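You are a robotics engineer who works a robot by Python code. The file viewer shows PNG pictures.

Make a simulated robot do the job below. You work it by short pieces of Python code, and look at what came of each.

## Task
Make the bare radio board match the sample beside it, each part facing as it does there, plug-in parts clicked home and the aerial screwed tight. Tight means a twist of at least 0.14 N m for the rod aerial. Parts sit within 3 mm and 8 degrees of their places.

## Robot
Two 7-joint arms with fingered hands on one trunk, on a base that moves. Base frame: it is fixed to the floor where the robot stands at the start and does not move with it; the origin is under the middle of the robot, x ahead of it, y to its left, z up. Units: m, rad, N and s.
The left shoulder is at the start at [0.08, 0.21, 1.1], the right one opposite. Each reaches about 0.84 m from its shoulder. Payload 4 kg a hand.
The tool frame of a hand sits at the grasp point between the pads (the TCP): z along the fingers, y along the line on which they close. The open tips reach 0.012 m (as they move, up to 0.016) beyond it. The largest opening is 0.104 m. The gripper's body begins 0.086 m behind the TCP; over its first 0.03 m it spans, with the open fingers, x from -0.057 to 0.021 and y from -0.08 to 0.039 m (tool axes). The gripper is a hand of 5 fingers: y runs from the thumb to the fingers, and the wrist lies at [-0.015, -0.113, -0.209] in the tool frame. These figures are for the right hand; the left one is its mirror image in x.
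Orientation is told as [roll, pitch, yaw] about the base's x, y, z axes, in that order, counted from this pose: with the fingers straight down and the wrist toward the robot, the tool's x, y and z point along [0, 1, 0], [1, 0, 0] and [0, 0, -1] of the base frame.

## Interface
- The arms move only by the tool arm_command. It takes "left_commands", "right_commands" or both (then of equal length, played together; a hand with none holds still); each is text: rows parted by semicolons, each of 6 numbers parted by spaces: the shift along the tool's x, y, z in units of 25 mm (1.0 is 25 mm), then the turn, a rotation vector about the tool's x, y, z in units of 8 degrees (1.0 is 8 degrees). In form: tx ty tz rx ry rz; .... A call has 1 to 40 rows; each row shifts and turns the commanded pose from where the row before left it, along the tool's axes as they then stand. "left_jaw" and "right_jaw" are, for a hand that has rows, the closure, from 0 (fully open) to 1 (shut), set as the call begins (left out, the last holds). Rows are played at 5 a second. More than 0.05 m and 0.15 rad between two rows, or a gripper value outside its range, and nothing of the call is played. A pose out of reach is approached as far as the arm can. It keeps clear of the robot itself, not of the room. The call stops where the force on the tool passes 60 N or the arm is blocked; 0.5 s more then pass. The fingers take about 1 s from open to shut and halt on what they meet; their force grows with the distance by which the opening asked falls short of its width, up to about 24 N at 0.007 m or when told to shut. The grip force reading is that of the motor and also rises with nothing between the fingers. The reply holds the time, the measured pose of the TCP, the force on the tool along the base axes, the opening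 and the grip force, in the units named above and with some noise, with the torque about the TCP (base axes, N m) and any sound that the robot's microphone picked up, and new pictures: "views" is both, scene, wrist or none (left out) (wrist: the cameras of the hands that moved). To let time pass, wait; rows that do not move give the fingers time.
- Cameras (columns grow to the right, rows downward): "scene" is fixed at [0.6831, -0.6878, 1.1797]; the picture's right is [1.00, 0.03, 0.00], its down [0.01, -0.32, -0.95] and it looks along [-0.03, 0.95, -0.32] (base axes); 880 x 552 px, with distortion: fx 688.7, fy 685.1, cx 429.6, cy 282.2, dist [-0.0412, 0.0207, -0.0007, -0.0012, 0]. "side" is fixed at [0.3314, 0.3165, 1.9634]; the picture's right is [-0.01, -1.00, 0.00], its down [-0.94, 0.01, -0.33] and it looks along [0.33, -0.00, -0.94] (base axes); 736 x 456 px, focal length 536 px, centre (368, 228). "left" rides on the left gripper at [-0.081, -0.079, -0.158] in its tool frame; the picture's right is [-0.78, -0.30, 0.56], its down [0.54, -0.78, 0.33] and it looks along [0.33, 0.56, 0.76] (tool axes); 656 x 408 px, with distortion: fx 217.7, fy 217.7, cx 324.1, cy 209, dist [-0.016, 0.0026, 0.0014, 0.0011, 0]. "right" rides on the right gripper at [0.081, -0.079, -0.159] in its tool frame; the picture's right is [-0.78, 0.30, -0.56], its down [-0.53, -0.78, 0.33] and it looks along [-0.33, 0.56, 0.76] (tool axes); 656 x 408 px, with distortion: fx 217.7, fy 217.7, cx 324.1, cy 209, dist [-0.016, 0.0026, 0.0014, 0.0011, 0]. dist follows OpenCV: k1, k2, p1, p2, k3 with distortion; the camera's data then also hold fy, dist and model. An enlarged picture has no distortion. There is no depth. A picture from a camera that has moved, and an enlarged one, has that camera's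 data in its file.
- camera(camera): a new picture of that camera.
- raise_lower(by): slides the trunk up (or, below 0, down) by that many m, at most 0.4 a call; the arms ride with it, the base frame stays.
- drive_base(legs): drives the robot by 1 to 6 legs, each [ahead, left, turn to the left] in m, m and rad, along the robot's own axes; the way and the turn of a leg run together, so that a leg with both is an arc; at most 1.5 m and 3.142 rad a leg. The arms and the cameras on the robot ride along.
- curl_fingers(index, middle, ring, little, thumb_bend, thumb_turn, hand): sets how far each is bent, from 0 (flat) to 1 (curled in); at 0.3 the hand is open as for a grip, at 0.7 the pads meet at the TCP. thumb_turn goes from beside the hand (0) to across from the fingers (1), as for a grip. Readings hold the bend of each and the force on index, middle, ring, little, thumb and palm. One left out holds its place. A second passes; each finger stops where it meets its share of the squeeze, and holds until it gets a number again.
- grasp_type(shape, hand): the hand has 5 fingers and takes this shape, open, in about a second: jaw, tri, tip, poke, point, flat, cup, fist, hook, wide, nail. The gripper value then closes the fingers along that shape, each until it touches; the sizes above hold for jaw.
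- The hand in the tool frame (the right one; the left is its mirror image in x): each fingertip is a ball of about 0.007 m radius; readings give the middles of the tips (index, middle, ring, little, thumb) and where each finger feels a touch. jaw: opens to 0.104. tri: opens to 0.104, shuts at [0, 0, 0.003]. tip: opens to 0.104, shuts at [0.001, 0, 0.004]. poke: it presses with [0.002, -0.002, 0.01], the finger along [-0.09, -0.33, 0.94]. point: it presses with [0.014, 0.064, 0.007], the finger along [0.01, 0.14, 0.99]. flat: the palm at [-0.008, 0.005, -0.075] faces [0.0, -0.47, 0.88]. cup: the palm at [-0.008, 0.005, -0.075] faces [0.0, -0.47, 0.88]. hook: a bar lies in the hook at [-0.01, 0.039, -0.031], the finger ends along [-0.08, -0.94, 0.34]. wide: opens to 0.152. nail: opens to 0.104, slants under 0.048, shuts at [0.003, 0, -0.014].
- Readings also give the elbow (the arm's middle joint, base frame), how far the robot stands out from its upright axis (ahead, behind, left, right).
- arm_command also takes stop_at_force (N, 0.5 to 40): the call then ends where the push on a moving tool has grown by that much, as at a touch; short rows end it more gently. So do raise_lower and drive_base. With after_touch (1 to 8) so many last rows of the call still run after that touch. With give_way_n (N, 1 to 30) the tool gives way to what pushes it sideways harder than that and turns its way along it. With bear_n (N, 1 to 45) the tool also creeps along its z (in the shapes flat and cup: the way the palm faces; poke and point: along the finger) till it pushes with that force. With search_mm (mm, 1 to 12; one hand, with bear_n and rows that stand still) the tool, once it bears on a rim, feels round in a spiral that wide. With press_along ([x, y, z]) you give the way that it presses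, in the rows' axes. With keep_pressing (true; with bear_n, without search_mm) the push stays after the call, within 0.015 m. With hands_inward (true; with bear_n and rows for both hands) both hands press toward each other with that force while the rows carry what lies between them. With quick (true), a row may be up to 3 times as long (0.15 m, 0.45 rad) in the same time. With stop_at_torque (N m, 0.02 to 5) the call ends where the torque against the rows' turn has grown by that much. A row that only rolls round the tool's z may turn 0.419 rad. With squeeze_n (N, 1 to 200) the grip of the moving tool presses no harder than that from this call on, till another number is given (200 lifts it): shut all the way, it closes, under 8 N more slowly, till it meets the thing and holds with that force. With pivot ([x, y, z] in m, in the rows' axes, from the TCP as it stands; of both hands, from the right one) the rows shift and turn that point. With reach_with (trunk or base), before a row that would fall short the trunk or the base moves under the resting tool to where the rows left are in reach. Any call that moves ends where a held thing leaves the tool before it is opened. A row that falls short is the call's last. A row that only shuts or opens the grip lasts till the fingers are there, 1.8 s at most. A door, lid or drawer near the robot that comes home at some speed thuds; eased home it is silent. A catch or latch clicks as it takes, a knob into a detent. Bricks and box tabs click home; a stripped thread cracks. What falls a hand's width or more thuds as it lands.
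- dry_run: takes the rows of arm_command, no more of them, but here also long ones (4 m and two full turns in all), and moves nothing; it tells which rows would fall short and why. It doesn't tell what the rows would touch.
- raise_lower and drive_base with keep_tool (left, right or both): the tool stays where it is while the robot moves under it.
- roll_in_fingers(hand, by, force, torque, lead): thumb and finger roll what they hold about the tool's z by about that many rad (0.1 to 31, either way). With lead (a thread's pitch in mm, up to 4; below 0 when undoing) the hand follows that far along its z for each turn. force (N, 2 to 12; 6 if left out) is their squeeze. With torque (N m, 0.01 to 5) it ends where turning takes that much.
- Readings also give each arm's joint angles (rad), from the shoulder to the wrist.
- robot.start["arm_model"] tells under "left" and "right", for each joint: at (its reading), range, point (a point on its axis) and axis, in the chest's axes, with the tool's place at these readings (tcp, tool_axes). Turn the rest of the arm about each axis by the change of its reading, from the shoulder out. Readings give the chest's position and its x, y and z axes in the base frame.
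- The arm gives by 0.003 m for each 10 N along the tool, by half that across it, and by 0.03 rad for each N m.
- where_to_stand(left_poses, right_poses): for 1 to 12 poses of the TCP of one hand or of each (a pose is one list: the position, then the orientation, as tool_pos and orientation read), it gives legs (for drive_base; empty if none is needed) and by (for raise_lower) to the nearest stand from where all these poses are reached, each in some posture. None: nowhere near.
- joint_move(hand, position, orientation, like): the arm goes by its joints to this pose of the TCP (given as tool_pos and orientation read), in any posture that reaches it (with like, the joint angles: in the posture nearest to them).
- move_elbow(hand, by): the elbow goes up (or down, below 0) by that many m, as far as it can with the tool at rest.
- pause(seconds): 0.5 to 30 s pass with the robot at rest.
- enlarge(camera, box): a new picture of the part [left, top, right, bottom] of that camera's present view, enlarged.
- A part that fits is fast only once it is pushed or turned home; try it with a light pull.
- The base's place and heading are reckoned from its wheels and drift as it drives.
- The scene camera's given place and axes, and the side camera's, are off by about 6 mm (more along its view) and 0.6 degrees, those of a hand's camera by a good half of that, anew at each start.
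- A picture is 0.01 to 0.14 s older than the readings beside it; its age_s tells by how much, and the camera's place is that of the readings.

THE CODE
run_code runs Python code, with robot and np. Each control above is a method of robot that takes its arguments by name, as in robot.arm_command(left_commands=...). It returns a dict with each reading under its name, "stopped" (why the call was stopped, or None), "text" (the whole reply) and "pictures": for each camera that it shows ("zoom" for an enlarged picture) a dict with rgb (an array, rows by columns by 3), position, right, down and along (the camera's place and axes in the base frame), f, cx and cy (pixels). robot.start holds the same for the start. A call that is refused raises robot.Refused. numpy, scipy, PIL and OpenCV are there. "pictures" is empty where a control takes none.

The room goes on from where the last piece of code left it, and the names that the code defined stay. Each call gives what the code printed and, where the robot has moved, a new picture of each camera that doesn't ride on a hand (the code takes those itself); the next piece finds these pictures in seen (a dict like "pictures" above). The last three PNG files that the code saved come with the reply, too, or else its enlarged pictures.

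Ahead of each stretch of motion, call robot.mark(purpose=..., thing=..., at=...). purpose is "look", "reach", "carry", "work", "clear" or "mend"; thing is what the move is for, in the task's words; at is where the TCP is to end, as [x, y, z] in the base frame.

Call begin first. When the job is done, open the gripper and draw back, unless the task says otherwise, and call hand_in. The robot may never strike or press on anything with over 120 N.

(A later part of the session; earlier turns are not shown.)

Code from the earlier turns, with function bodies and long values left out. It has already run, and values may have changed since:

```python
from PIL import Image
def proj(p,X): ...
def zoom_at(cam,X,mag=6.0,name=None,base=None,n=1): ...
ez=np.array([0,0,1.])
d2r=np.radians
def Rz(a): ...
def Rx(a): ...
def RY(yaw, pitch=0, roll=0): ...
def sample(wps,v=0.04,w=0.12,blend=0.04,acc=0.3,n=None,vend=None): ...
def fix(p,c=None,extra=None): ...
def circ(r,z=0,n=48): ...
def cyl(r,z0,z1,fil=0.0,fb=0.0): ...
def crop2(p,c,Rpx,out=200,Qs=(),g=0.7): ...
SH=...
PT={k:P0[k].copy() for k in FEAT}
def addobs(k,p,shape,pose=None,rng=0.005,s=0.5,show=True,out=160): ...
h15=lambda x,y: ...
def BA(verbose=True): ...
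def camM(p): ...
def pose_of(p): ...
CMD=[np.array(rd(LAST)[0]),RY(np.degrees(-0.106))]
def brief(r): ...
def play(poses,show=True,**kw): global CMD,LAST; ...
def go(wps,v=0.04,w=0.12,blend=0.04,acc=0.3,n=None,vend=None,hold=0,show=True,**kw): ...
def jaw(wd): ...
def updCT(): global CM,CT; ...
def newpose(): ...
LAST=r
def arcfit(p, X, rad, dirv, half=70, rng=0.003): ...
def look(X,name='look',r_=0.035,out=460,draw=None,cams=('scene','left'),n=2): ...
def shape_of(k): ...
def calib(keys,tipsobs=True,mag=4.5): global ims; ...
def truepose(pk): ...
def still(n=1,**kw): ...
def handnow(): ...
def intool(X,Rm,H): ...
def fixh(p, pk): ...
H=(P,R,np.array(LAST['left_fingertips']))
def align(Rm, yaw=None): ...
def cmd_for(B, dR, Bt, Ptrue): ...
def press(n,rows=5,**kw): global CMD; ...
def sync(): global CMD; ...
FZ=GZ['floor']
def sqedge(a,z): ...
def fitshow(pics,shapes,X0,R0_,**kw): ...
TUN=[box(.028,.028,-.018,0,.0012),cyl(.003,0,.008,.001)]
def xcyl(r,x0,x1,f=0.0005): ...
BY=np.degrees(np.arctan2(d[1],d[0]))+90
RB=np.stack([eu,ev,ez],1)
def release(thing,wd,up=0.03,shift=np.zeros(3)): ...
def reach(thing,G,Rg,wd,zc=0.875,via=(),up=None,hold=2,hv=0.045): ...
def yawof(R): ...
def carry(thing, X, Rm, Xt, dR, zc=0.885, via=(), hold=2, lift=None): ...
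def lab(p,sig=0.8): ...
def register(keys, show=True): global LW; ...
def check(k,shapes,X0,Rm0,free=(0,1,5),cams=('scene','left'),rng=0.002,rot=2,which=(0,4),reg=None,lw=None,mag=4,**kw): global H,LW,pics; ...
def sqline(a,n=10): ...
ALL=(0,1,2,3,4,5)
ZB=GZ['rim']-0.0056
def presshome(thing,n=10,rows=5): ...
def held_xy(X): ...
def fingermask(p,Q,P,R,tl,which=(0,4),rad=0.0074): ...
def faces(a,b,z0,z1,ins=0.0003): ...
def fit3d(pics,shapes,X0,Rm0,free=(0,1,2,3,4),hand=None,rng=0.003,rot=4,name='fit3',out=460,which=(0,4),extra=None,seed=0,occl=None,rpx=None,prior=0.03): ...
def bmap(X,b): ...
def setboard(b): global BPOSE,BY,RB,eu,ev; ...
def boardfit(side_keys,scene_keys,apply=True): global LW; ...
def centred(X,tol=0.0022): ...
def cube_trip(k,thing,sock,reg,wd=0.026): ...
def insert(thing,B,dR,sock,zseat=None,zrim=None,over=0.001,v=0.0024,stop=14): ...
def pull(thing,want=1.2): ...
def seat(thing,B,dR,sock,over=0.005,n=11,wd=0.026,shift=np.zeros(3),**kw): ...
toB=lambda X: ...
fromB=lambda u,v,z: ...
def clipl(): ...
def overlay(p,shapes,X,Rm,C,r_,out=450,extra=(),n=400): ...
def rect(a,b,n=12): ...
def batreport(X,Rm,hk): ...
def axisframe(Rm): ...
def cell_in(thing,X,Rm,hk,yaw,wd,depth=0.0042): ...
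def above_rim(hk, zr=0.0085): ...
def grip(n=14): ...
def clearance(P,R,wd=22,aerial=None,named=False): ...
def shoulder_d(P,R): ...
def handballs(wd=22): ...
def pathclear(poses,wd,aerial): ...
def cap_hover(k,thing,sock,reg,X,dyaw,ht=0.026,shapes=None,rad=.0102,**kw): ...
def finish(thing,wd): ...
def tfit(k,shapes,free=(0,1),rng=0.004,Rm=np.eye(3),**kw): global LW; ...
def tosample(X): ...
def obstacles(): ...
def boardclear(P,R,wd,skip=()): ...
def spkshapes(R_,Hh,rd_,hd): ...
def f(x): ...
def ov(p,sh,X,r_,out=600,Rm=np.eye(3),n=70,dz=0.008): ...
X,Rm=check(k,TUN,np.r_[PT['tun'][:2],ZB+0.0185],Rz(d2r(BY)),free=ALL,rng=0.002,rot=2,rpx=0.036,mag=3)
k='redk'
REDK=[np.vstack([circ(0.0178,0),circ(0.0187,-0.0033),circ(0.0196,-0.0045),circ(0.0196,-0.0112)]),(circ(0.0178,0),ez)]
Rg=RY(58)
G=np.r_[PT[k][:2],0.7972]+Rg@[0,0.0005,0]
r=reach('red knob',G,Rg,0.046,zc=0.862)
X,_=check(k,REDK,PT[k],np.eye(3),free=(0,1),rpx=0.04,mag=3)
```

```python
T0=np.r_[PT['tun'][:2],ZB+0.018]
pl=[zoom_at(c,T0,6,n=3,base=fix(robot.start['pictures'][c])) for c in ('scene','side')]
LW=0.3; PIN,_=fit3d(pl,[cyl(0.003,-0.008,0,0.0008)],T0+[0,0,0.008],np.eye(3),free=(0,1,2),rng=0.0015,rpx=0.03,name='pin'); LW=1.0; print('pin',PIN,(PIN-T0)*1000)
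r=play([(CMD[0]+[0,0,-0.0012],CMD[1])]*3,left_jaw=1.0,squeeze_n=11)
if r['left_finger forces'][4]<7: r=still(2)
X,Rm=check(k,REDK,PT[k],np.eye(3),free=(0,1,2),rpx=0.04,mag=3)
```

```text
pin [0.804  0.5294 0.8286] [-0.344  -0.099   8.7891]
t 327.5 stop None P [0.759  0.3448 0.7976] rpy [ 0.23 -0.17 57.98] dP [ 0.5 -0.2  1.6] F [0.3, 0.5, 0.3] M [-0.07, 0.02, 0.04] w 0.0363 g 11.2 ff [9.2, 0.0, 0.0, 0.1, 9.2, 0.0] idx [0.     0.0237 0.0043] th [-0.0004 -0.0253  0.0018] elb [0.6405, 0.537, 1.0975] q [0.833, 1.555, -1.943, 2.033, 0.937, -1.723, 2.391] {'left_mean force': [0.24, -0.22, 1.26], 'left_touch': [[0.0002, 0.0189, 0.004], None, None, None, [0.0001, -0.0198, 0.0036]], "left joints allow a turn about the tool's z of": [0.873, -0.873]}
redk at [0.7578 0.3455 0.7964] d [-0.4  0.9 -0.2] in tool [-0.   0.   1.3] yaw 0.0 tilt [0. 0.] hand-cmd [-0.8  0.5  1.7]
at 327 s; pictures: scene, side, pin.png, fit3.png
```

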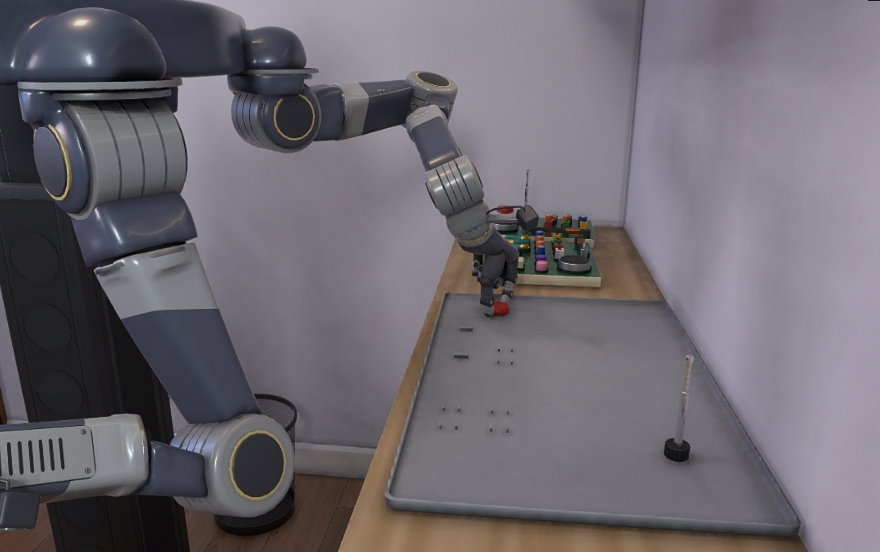

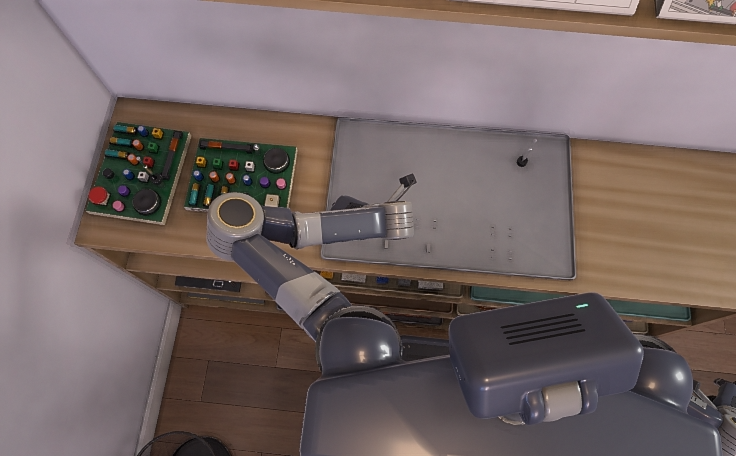

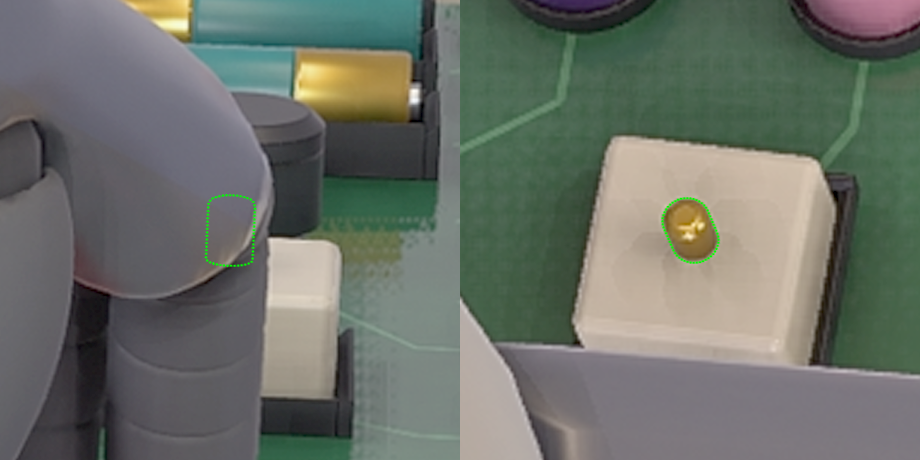

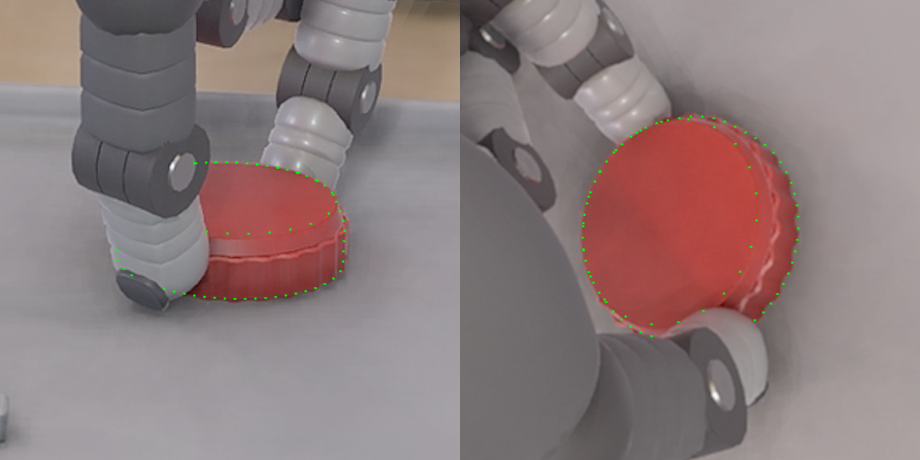

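```python
PIN=np.r_[PT['tun'][:2],ZB+0.0264]
X,Rm=carry('red knob',np.r_[X[:2],PT[k][2]],np.eye(3),PIN+[0,0,0.0035+0.012],Rz(d2r(-18)),zc=0.862)
X,Rm=check(k,REDK,X,Rm,free=(0,1,2,3,4),rng=0.003,rot=4,extra=[circ(0.003)+PIN,sqline(.028)@RB.T+T0,sqline(.0324)@RB.T+PT['tun'],circ(0.0085)+np.r_[PT['r6'][:2],ZB+0.0183],circ(0.0085)+np.r_[PT['r5'][:2],ZB+0.0183]],rpx=0.05,mag=2.5,out=600)
print('bottom-pin',(X-0.012*Rm[:,2]-PIN)*1000)
```

```text
t 328.7 stop stopped in row 4 (left hand): the held thing left the tool; the commanded pose is now the measured one P [0.7586 0.347  0.8334] rpy [ 0.29 -0.17 57.98] dP [0. 0. 0.] F [0.9, 0.2, 0.5] M [-0.02, -0.02, 0.01] w 0.007 g 0.1 ff [0.0, 0.1, 0.0, 0.1, 0.0, 0.1] idx [-0.0013  0.0106  0.0044] th [ 0.0005 -0.0123  0.0023] elb [0.6317, 0.5436, 1.1184] q [0.866, 1.625, -1.836, 2.068, 1.026, -1.77, 2.337] {"left joints allow a turn about the tool's z of": [0.873, -0.873], 'stopped in row 4 (left hand)': 'the held thing left the tool; the commanded pose is now the measured one'}
redk at [0.809  0.5327 0.8454] d [4.6 3.3 1.7] in tool [ 55.9 183.  -11.6] yaw -17.9 tilt [0.3 5.6] hand-cmd [ 0.5  1.1 -0.1]
bottom-pin [4.549  2.1199 5.2418]
at 329 s; pictures: scene, side, fit3.png
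```

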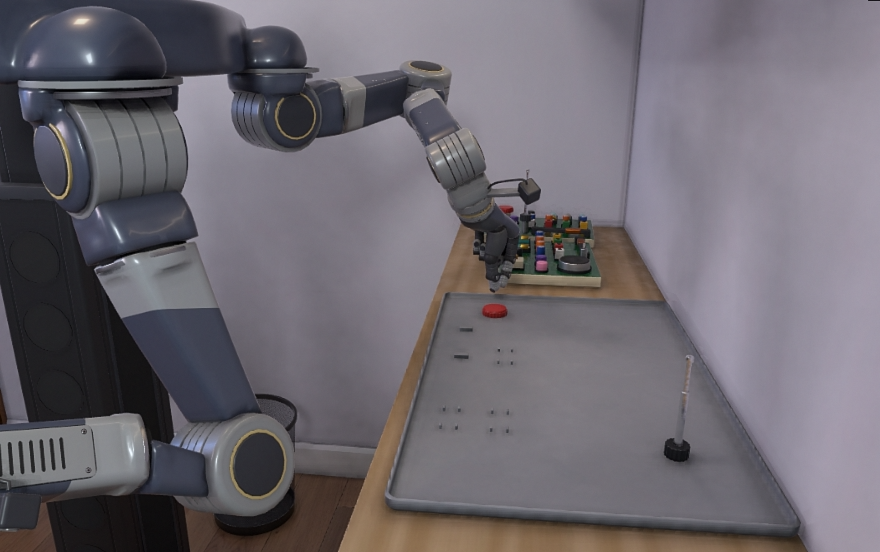

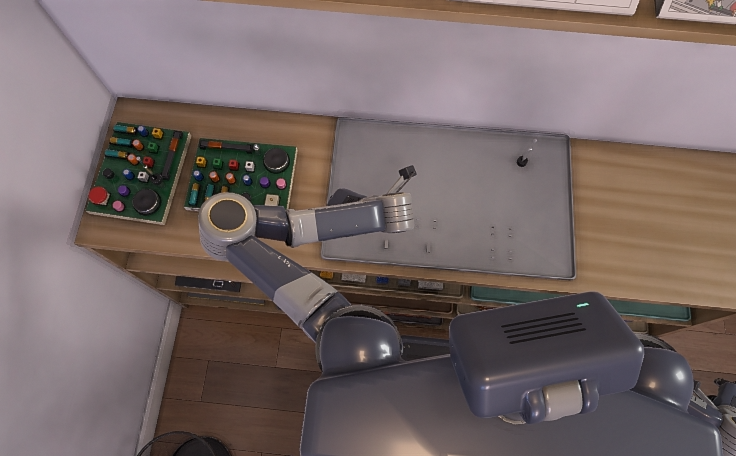

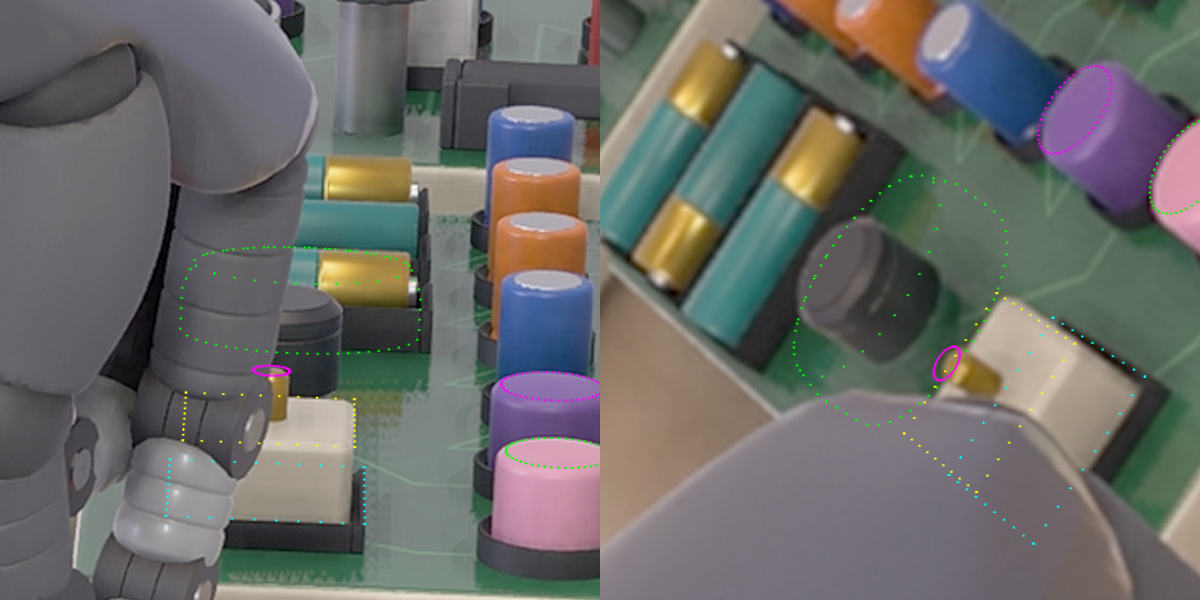

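```python
print(LAST['text'][:600]); print(sync())
X,_=check(k,REDK,PT[k]+[-0.004,-0.012,0],np.eye(3),free=(0,1,2),rng=0.012,rpx=0.04,mag=3,name='f_red')
P_,R_=H[0],H[1]; t=np.array(LAST['left_fingertips'])
p=fix(zoom_at('scene',P_+[0,0,0.005],6,n=3,base=fix(robot.start['pictures']['scene'])))
def ballc(p,c,r_):
    d=c-p['position']; d/=np.linalg.norm(d); a=np.cross(d,ez); a/=np.linalg.norm(a); b=np.cross(d,a); th=np.linspace(0,2*np.pi,40)
    return proj(p,c+r_*(np.outer(np.cos(th),a)+np.outer(np.sin(th),b)))
im=crop2(p,proj(p,P_)[0],0.03*p['f']/np.linalg.norm(P_-p['position']),700,[ballc(p,P_+R_@t[0],0.007),ballc(p,P_+R_@t[4],0.007)],0.8)
Image.fromarray(im).save('fing.png')
```

```text
clock: 328.7
left_tool_pos: [0.7586, 0.347, 0.8334]
left_orientation: [0.005, -0.003, 1.012]
left_wrist_force: [0.9, 0.2, 0.5]
left_moment: [-0.02, -0.02, 0.01]
left_width: 0.007
left_grip_force: 0.1
left_shape: tip
left_bend: [0.66, 0.93, 0.95, 0.96, 0.67, 1.0]
left_finger forces: [0.0, 0.1, 0.0, 0.1, 0.0, 0.1]
left_fingertips: [[-0.0013, 0.0106, 0.0044], [0.0093, -0.0038, -0.0471], [0.025, -0.0068, -0.056], [0.037, -0.0082, -0.0614], [0.0005, -0.0123, 0.0023]]
left_joint angles: [0.866, 1.625, -1.836, 2.068, 1.026, -1.77, 2.337]
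left_elbow: [0.6317, 0.5436, 1.1184]
right_tool_pos: [0.365, -0
(array([0.26, 1.61, 1.37]), array([-0.01, -0.21, -0.  ]))
redk at [0.7539 0.3351 0.7963] d [-0.3  2.6 -0.3] in tool [ -2.6 -13.8  37.1] yaw 0.0 tilt [0. 0.] hand-cmd [ 0.3 -0.6 -1.4]
at 329 s; pictures: scene, side, f_red.png, fing.png
```

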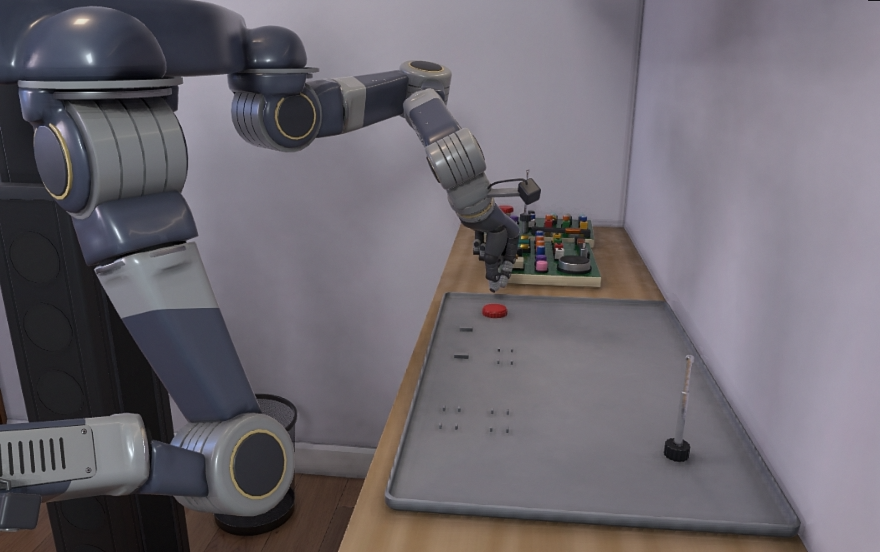

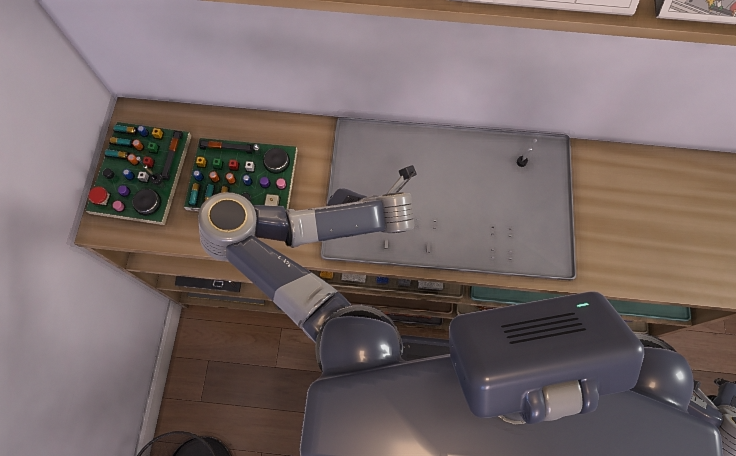

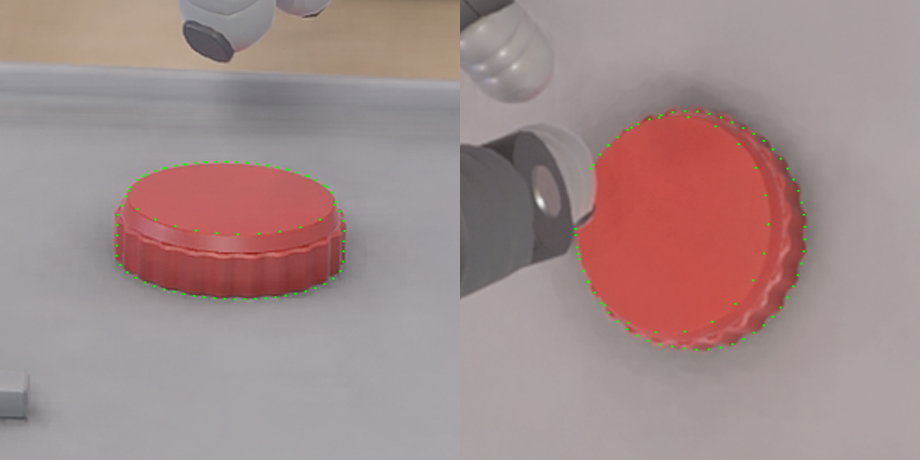

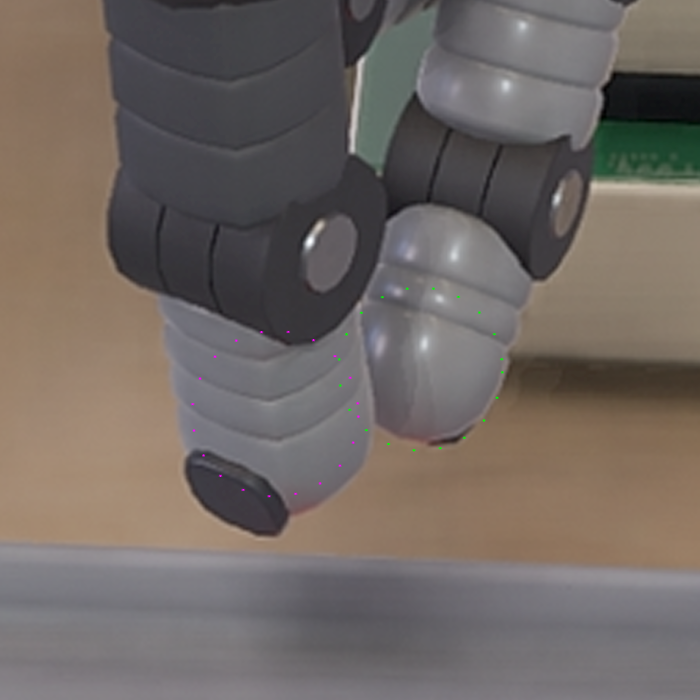

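```python
PT['redk_old']=PT[k].copy(); PT[k]=np.r_[X[:2],0.7965]
Rg=RY(55,1.0); G=np.r_[PT[k][:2],0.7968]+Rg@[0,0.0005,0]
robot.mark(purpose='mend',thing='red knob',at=list(G))
r=go([(np.r_[G[:2],0.820],Rg),(G,Rg)],v=0.012,w=0.05,blend=0.008,acc=0.4,vend=0.3,hold=1,left_jaw=jaw(0.047))
r=press(4,3); print(sync())
X,_=check(k,REDK,PT[k],np.eye(3),free=(0,1,2),rpx=0.04,mag=3)
```

```text
t 330.3 stop None P [0.755  0.3355 0.7977] rpy [ 0.11 -0.97 55.  ] dP [ 0.8 -0.   0.9] F [0.6, -0.4, 3.5] M [-0.1, 0.03, 0.0] w 0.0469 g 0.0 ff [0.0, 0.0, 0.0, 0.0, 3.2, 0.1] idx [0.0002 0.0302 0.0047] th [-0.0007 -0.0322  0.0036] elb [0.6429, 0.5309, 1.0972] q [0.806, 1.548, -1.953, 2.058, 0.909, -1.731, 2.393] {'left_touch': [None, None, None, None, [-0.0039, -0.0361, 0.0126]], "left joints allow a turn about the tool's z of": [0.698, -0.873]}
t 331.4 stop None P [0.7537 0.3357 0.7968] rpy [ 0.11 -0.86 55.  ] dP [-0.5  0.2 -0. ] F [0.5, 0.0, 3.3] M [-0.09, 0.05, 0.01] w 0.0479 g 0.1 ff [0.0, 0.1, 0.0, 0.0, 3.4, 0.1] idx [0.0002 0.0302 0.0047] th [ 0.0005 -0.0318  0.0022] elb [0.6429, 0.5309, 1.0972] q [0.81, 1.548, -1.955, 2.058, 0.908, -1.73, 2.393] {'left_mean force': [0.17, -0.11, 3.08], 'left_touch': [None, None, None, None, [-0.0041, -0.0359, 0.0108]], "left joints allow a turn about the tool's z of": [0.873, -0.873]}
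(array([-0.3 , -0.29, -0.37]), array([-0.03,  0.02, -0.  ]))
redk at [0.7538 0.3358 0.796 ] d [-0.1  0.7 -0.5] in tool [ 0.2  0.  -0.3] yaw 0.0 tilt [0. 0.] hand-cmd [ 0.1  0.4 -0.7]
at 331 s; pictures: scene, side, fit3.png
```

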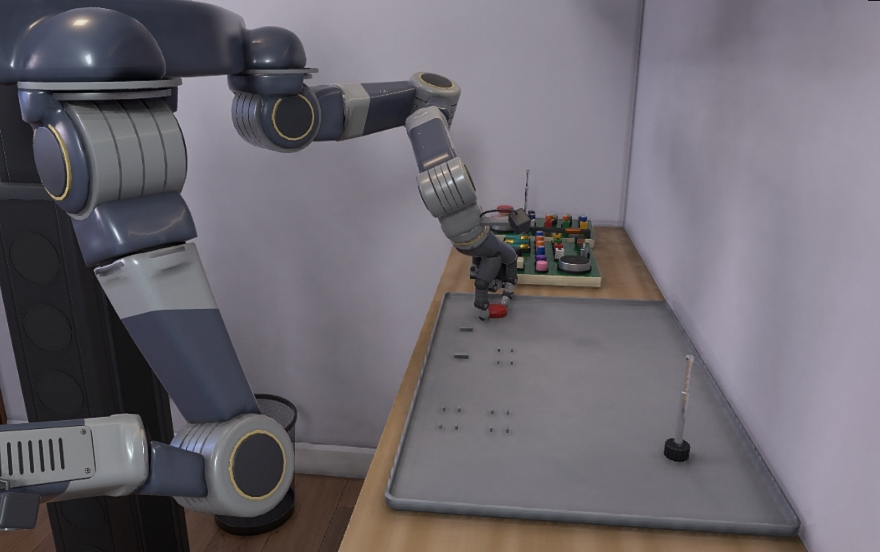

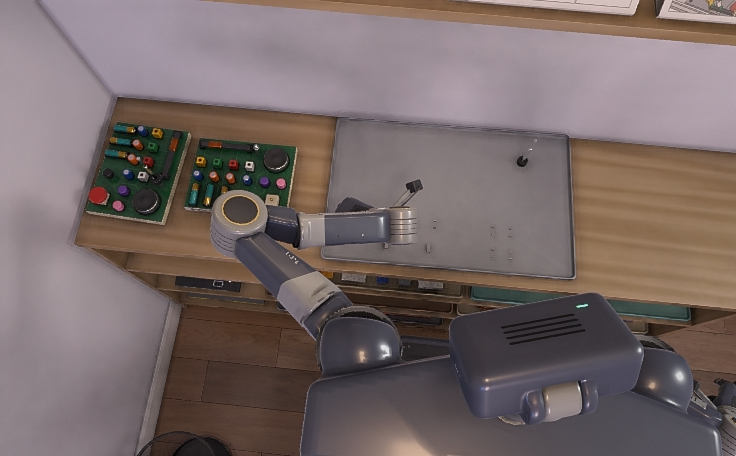

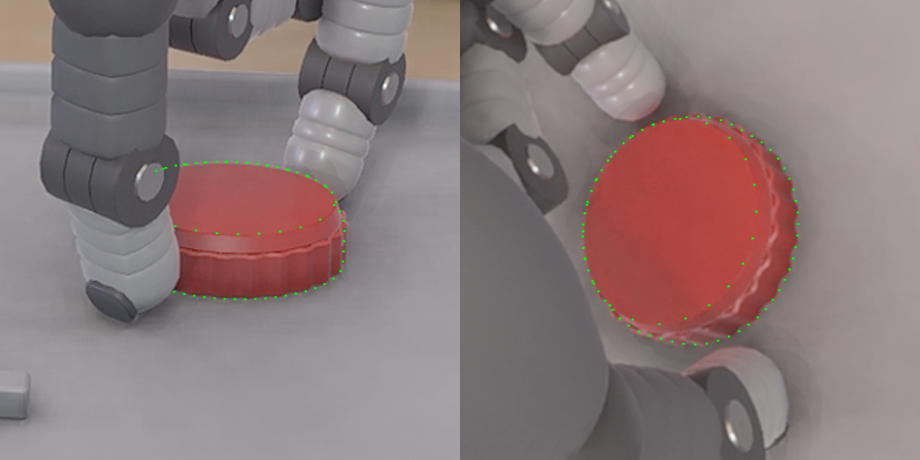

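```python
r=press(3,3,left_jaw=1.0,squeeze_n=8); print(sync())
rr=[robot.camera(camera='left') for i in range(6)]
if 'left_touch' in rr[0]:
    T_=np.array([[q['left_touch'][0],q['left_touch'][4]] for q in rr if q['left_touch'][0] and q['left_touch'][4]]); F_=np.array([[q['left_fingertips'][0],q['left_fingertips'][4]] for q in rr]); print(T_.mean(0)*1000,F_.mean(0)*1000,rr[-1]['left_finger forces'],rr[-1]['clock'])
else: print(rr[0].keys())
X,Rm=check(k,REDK,PT[k],np.eye(3),free=(0,1,2,3,4),rpx=0.04,mag=3)
```

```text
t 333.7 stop None P [0.7541 0.3358 0.7975] rpy [ 0.11 -0.86 55.  ] dP [0.2 0.6 1.1] F [0.1, -0.1, 3.5] M [-0.09, 0.06, 0.01] w 0.034 g 8.4 ff [8.0, 0.1, 0.0, 0.1, 11.0, 0.1] idx [-0.0014  0.021   0.0032] th [ 0.0002 -0.0281  0.0023] elb [0.6429, 0.5309, 1.0972] q [0.808, 1.546, -1.951, 2.059, 0.909, -1.735, 2.393] {'left_mean force': [-0.07, -0.35, 2.91], 'left_touch': [[-0.0012, 0.0174, 0.0037], None, None, None, [-0.0013, -0.026, 0.0056]], "left joints allow a turn about the tool's z of": [0.873, -0.873]}
(array([-0.1 ,  0.39, -0.65]), array([0.06, 0.01, 0.05]))
dict_keys(['stopped', 'text', 'taken', 'pictures'])
redk at [0.7509 0.3316 0.7965] d [-3.  -3.5  0. ] in tool [-0.2 -3.5  0.2] yaw 0.0 tilt [-0.5  0.5] hand-cmd [-1. -1.  1.]
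at 334 s; pictures: scene, side, fit3.png
```

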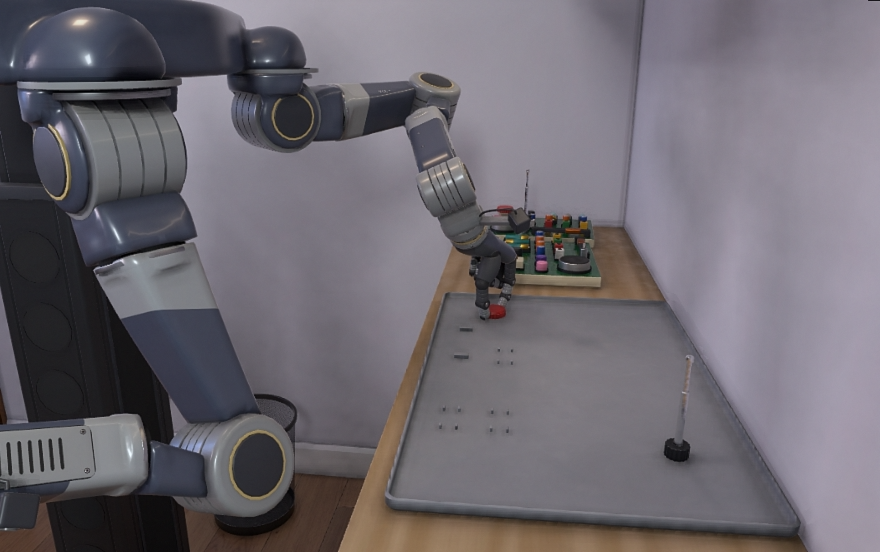

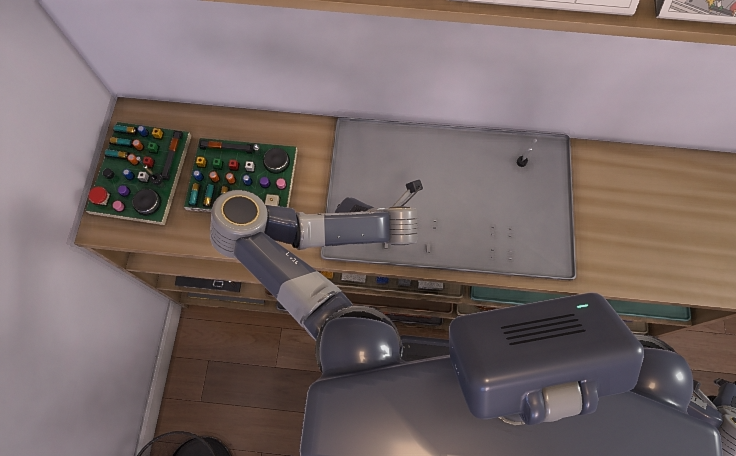

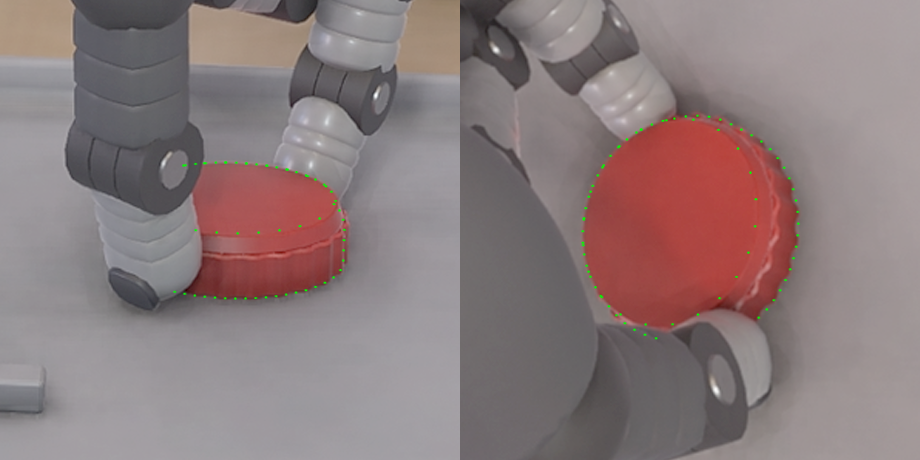

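```python
robot.mark(purpose='carry',thing='red knob',at=list(CMD[0]+[0,0,0.014]))
r=go([(CMD[0]+[0,0,0.014],CMD[1])],v=0.006,acc=0.5)
X1,Rm1=check(k,REDK,X+[0,0,0.012],np.eye(3),free=(0,1,2,3,4),rng=0.003,rot=6,rpx=0.04,mag=3)
```

```text
t 335.0 stop None P [0.7524 0.3348 0.81  ] rpy [ 0.23 -0.97 55.  ] dP [-1.4 -0.8  0.2] F [-0.6, -0.1, 0.8] M [0.02, -0.01, 0.01] w 0.0323 g 8.4 ff [7.3, 0.1, 0.0, 0.0, 7.2, 0.0] idx [-0.001   0.0222  0.0044] th [-0.001  -0.0283  0.0029] elb [0.6405, 0.5355, 1.1046] q [0.815, 1.569, -1.909, 2.075, 0.942, -1.759, 2.377] {'left_touch': [[-0.0007, 0.0162, 0.0054], None, None, None, [-0.0018, -0.0215, 0.0054]], "left joints allow a turn about the tool's z of": [0.873, -0.873]}
redk at [0.7512 0.3314 0.8095] d [ 0.2 -0.3  1. ] in tool [-0.4 -3.1  0.5] yaw 0.0 tilt [-0.8  0.3] hand-cmd [-1.2 -1.5  0.3]
at 335 s; pictures: scene, side, fit3.png
```

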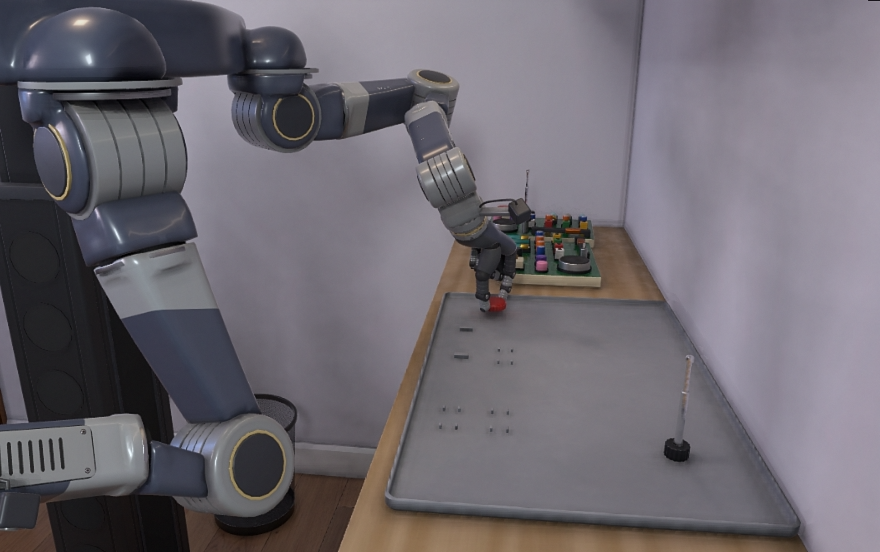

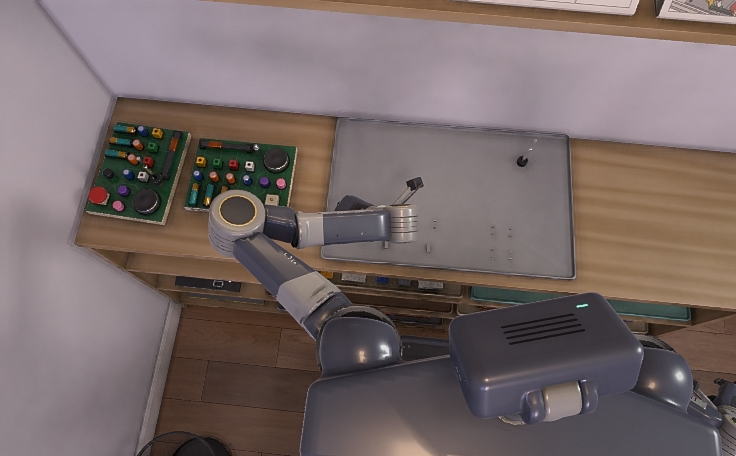

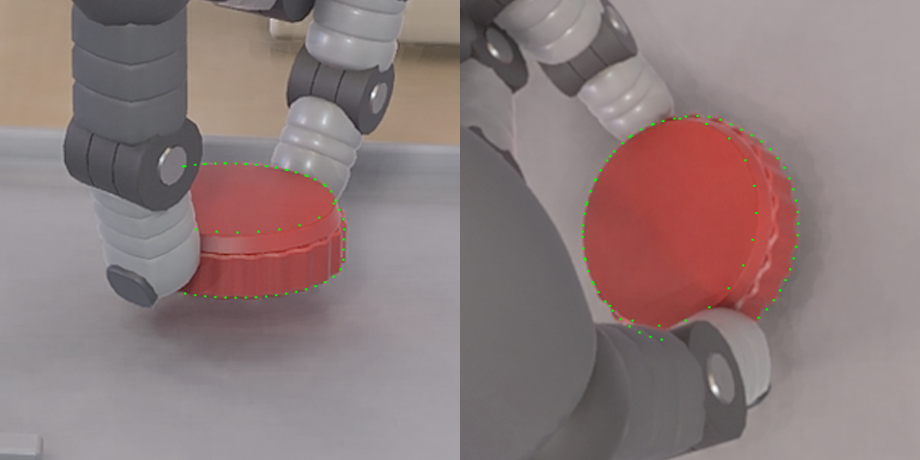

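```python
r=robot.pause(seconds=2); LAST=r; brief(r)
X2,Rm2=check(k,REDK,X1,np.eye(3),free=(0,1,2,3,4),rng=0.002,rot=4,rpx=0.04,mag=3)
```

```text
t 337.0 stop None P [0.7523 0.3346 0.8098] rpy [ 0.23 -0.97 55.  ] dP [-1.5 -1.   0. ] F [-0.4, -0.4, 1.0] M [0.02, 0.04, 0.0] w 0.0308 g 8.1 ff [7.3, 0.1, 0.0, 0.0, 7.2, 0.1] idx [0.0005 0.0215 0.0037] th [-0.0005 -0.027   0.0032] elb [0.6403, 0.5342, 1.1004] q [0.815, 1.569, -1.911, 2.075, 0.941, -1.759, 2.377] {'left_mean force': [0.04, -0.17, -0.23], 'left_touch': [[-0.0006, 0.0185, 0.0058], None, None, None, [-0.0009, -0.0227, 0.0057]]}
redk at [0.7515 0.332  0.8088] d [ 0.3  0.6 -0.7] in tool [-0.2 -2.3  1.1] yaw -0.0 tilt [0.3 1.6] hand-cmd [-1.2 -1.6  0.2]
at 337 s; pictures: scene, side, fit3.png
```

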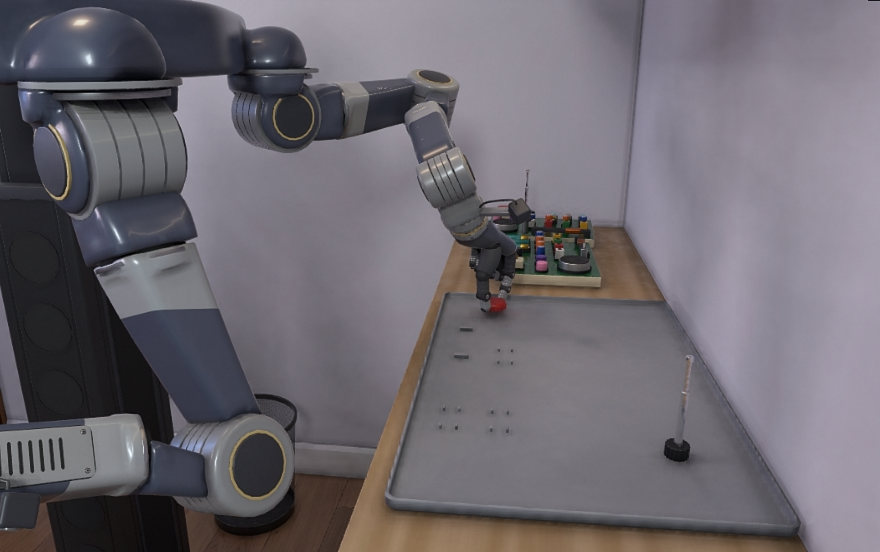

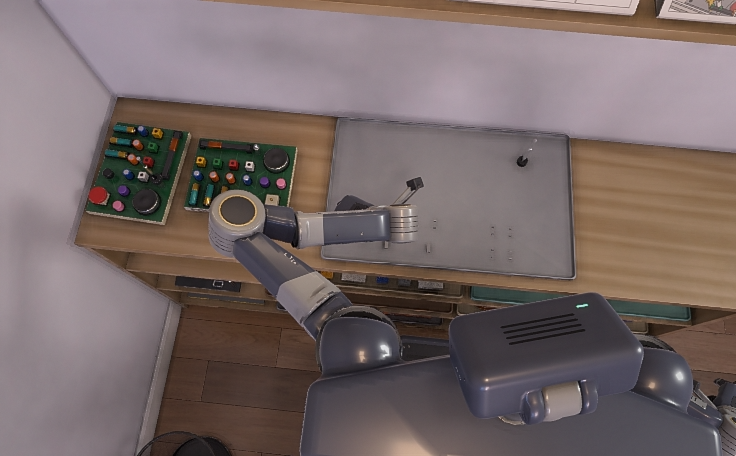

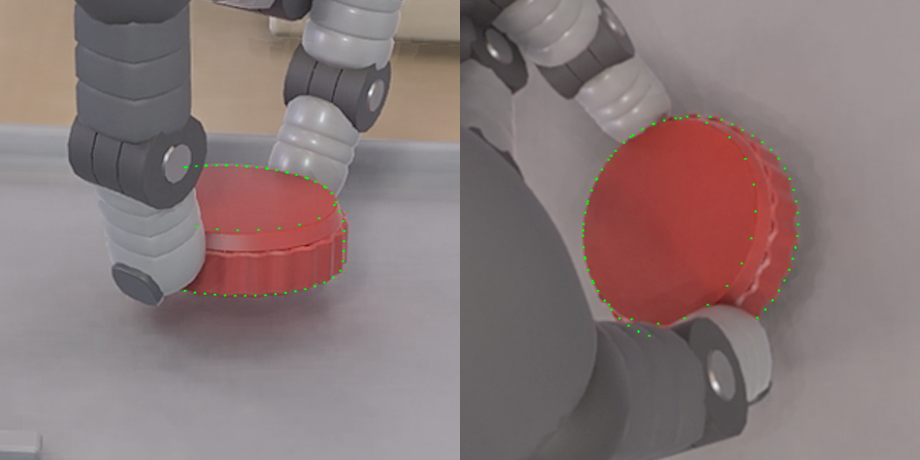

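```python
robot.mark(purpose='mend',thing='red knob',at=list(CMD[0]+[0,0,-0.0128]))
r=go([(CMD[0]+[0,0,-0.0128],CMD[1])],v=0.007,acc=1)
Rg=RY(55,0,20); C=np.r_[X2[:2],FZ+0.0088]; G=C-Rg@[0,-0.0008,0.0035]
robot.mark(purpose='mend',thing='red knob',at=list(G))
r=play([(CMD[0]+[0,0,0.001],CMD[1])]+sample([(CMD[0]+[0,0,0.001],CMD[1]),(G,Rg)],0.01,0.13,0.01,0.6),left_jaw=jaw(0.047))
X,_=check(k,REDK,np.r_[X2[:2],0.7965],np.eye(3),free=(0,1,2),rng=0.004,rpx=0.04,mag=3)
```

```text
t 337.8 stop None P [0.7534 0.3354 0.7969] rpy [ 0.11 -0.97 55.  ] dP [-0.4 -0.2 -0.1] F [-0.1, 0.0, 1.7] M [-0.01, 0.0, -0.01] w 0.0307 g 8.1 ff [8.0, 0.0, 0.0, 0.0, 8.0, 0.1] idx [0.0005 0.0215 0.0037] th [ 0.001  -0.0275  0.0032] elb [0.6448, 0.5334, 1.0919] q [0.81, 1.539, -1.946, 2.059, 0.904, -1.744, 2.388] {'left_touch': [[0.0003, 0.0181, 0.0052], None, None, None, [-0.0003, -0.0217, 0.0052]], "left joints allow a turn about the tool's z of": [0.873, -0.873]}
t 339.2 stop None P [0.7497 0.3326 0.7981] rpy [-19.94   0.06  54.89] dP [-1.2 -0.7  1.6] F [0.2, 1.0, 3.4] M [-0.03, 0.01, 0.0] w 0.0469 g 0.1 ff [1.2, 0.1, 0.0, 0.1, 1.5, 0.1] idx [0.0005 0.0316 0.0044] th [ 0.0007 -0.0315  0.0028] elb [0.5896, 0.5795, 1.0786] q [1.042, 1.471, -2.089, 2.262, 0.489, -1.567, 2.609] {'left_touch': [[0.005, 0.0338, 0.0116], None, None, None, [0.0058, -0.034, 0.0109]], "left joints allow a turn about the tool's z of": [1.571, -0.873]}
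redk at [0.7514 0.3344 0.7956] d [-0.   2.5 -0.9] in tool [-0.4  1.3  2.3] yaw 0.0 tilt [0. 0.] hand-cmd [-1.2  0.7  1.1]
at 339 s; pictures: scene, side, fit3.png
```

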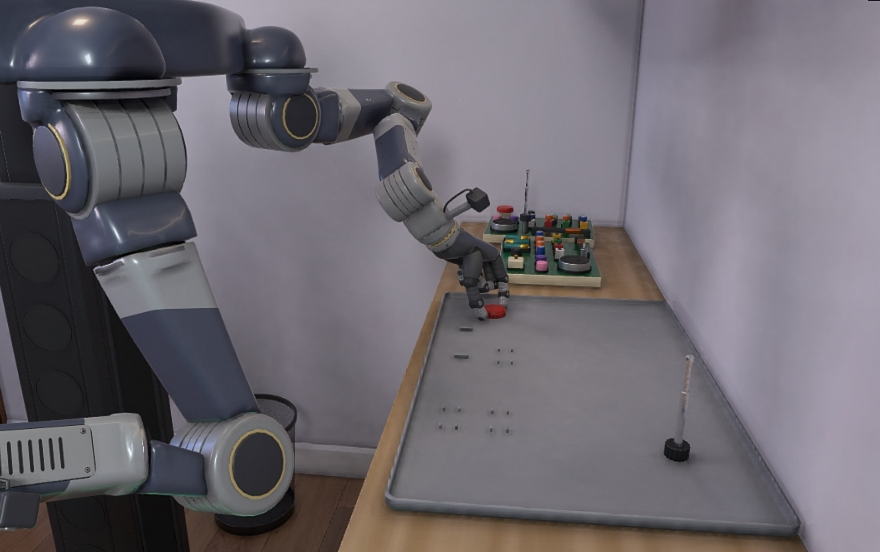

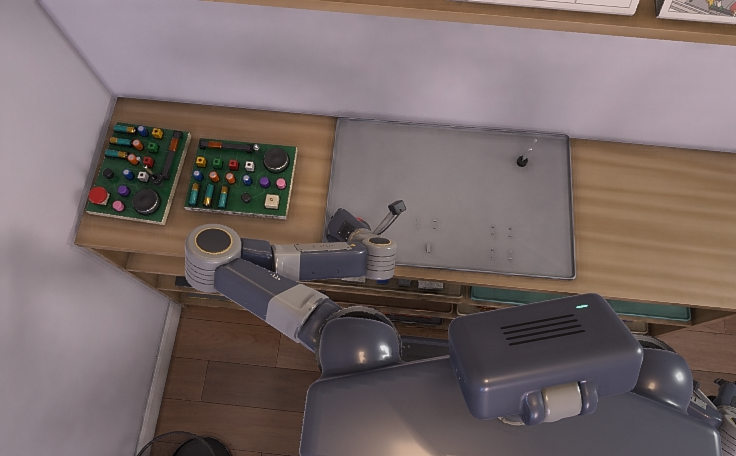

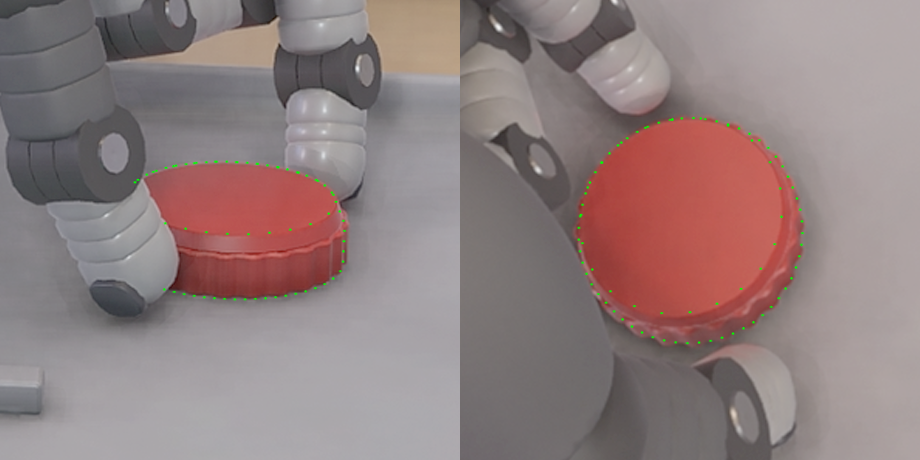

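```python
Xk=np.r_[X[:2],0.7965]
Rg=RY(55,0.3,5); C=np.r_[Xk[:2],FZ+0.0080]; G=C-Rg@[0,-0.0008,0.0035]+[0.0006,0,0]
robot.mark(purpose='mend',thing='red knob',at=list(G))
r=go([(G,Rg)],v=0.01,w=0.13,acc=0.6,hold=1)
X,_=check(k,REDK,Xk,np.eye(3),free=(0,1),rng=0.003,rpx=0.04,mag=3)
```

```text
t 340.2 stop None P [0.7525 0.335  0.7977] rpy [-5.21 -0.06 54.89] dP [ 0.3 -0.3  1.8] F [0.1, -1.2, 1.9] M [-0.08, 0.02, -0.01] w 0.048 g 0.1 ff [0.0, 0.0, 0.1, 0.0, 1.8, 0.1] idx [0.0002 0.0291 0.0036] th [-0.0018 -0.0318  0.0031] elb [0.6256, 0.5527, 1.0824] q [0.89, 1.503, -1.955, 2.126, 0.794, -1.703, 2.424] {'left_touch': [None, None, None, None, [0.0047, -0.0352, 0.0113]], "left joints allow a turn about the tool's z of": [0.873, -0.873]}
redk at [0.7525 0.3329 0.7965] d [ 1.1 -1.6  0. ] in tool [-0.1 -1.9 -0.5] yaw 0.0 tilt [0. 0.] hand-cmd [ 1.4 -0.8  0.1]
at 340 s; pictures: scene, side, fit3.png
```

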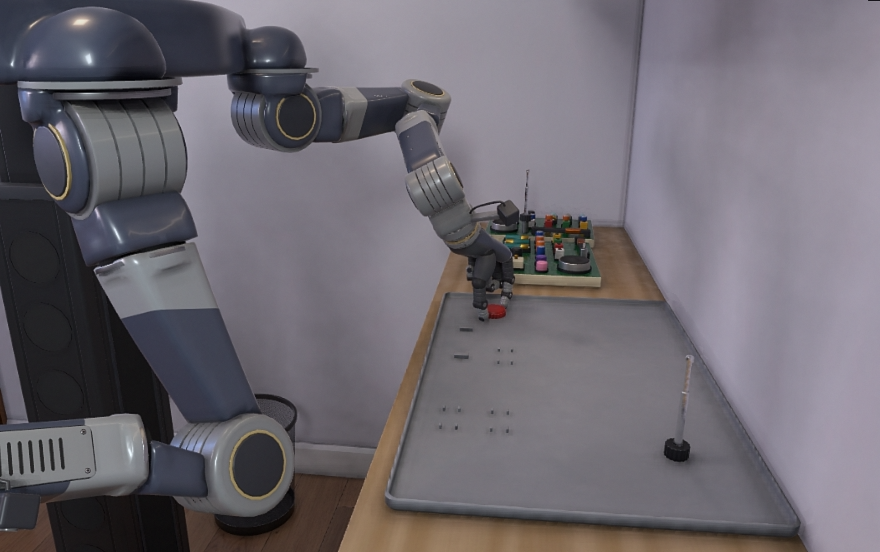

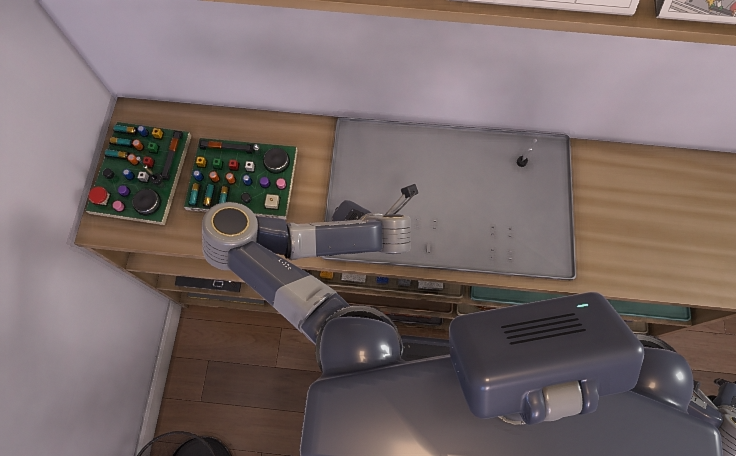

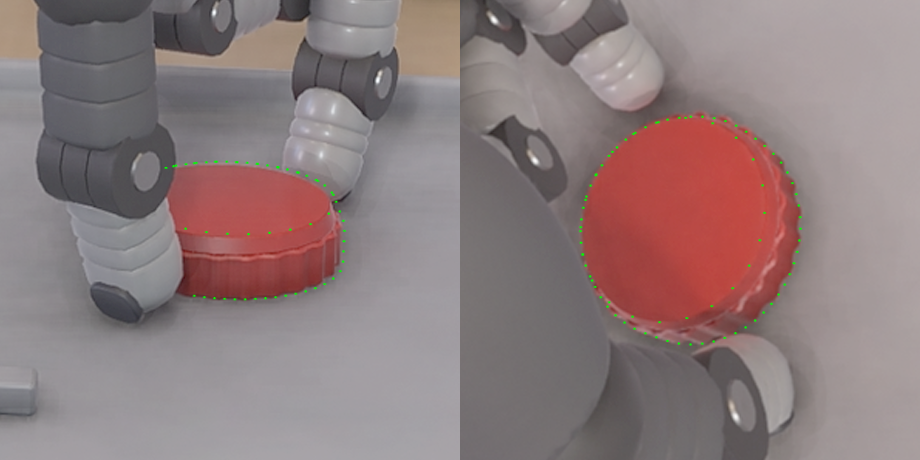

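```python
r=press(4,3,left_jaw=1.0,squeeze_n=4); print(sync())
X,Rm=check(k,REDK,Xk,np.eye(3),free=(0,1,2),rpx=0.04,mag=3)
```

```text
t 341.7 stop None P [0.7526 0.335  0.7979] rpy [-5.27 -0.23 54.89] dP [ 0.4 -0.3  2. ] F [-1.1, -1.0, 3.6] M [-0.04, 0.07, 0.0] w 0.0335 g 4.0 ff [4.8, 0.1, 0.0, 0.0, 6.8, 0.0] idx [0.0005 0.0238 0.0038] th [-0.0004 -0.0266  0.0029] elb [0.6268, 0.5491, 1.0852] q [0.888, 1.503, -1.957, 2.124, 0.794, -1.703, 2.423] {'left_mean force': [-0.42, -0.26, 3.53], 'left_touch': [[-0.0007, 0.0202, 0.006], None, None, None, [0.0038, -0.0247, 0.0073]], "left joints allow a turn about the tool's z of": [0.873, -0.873]}
(array([ 0.19, -0.17, -0.21]), array([-0.03,  0.02, -0.05]))
redk at [0.7529 0.3329 0.7958] d [ 1.4 -1.5 -0.7] in tool [-0.2 -1.7  0.4] yaw 0.0 tilt [0. 0.] hand-cmd [ 1.3 -0.6  0.5]
at 342 s; pictures: scene, side, fit3.png
```

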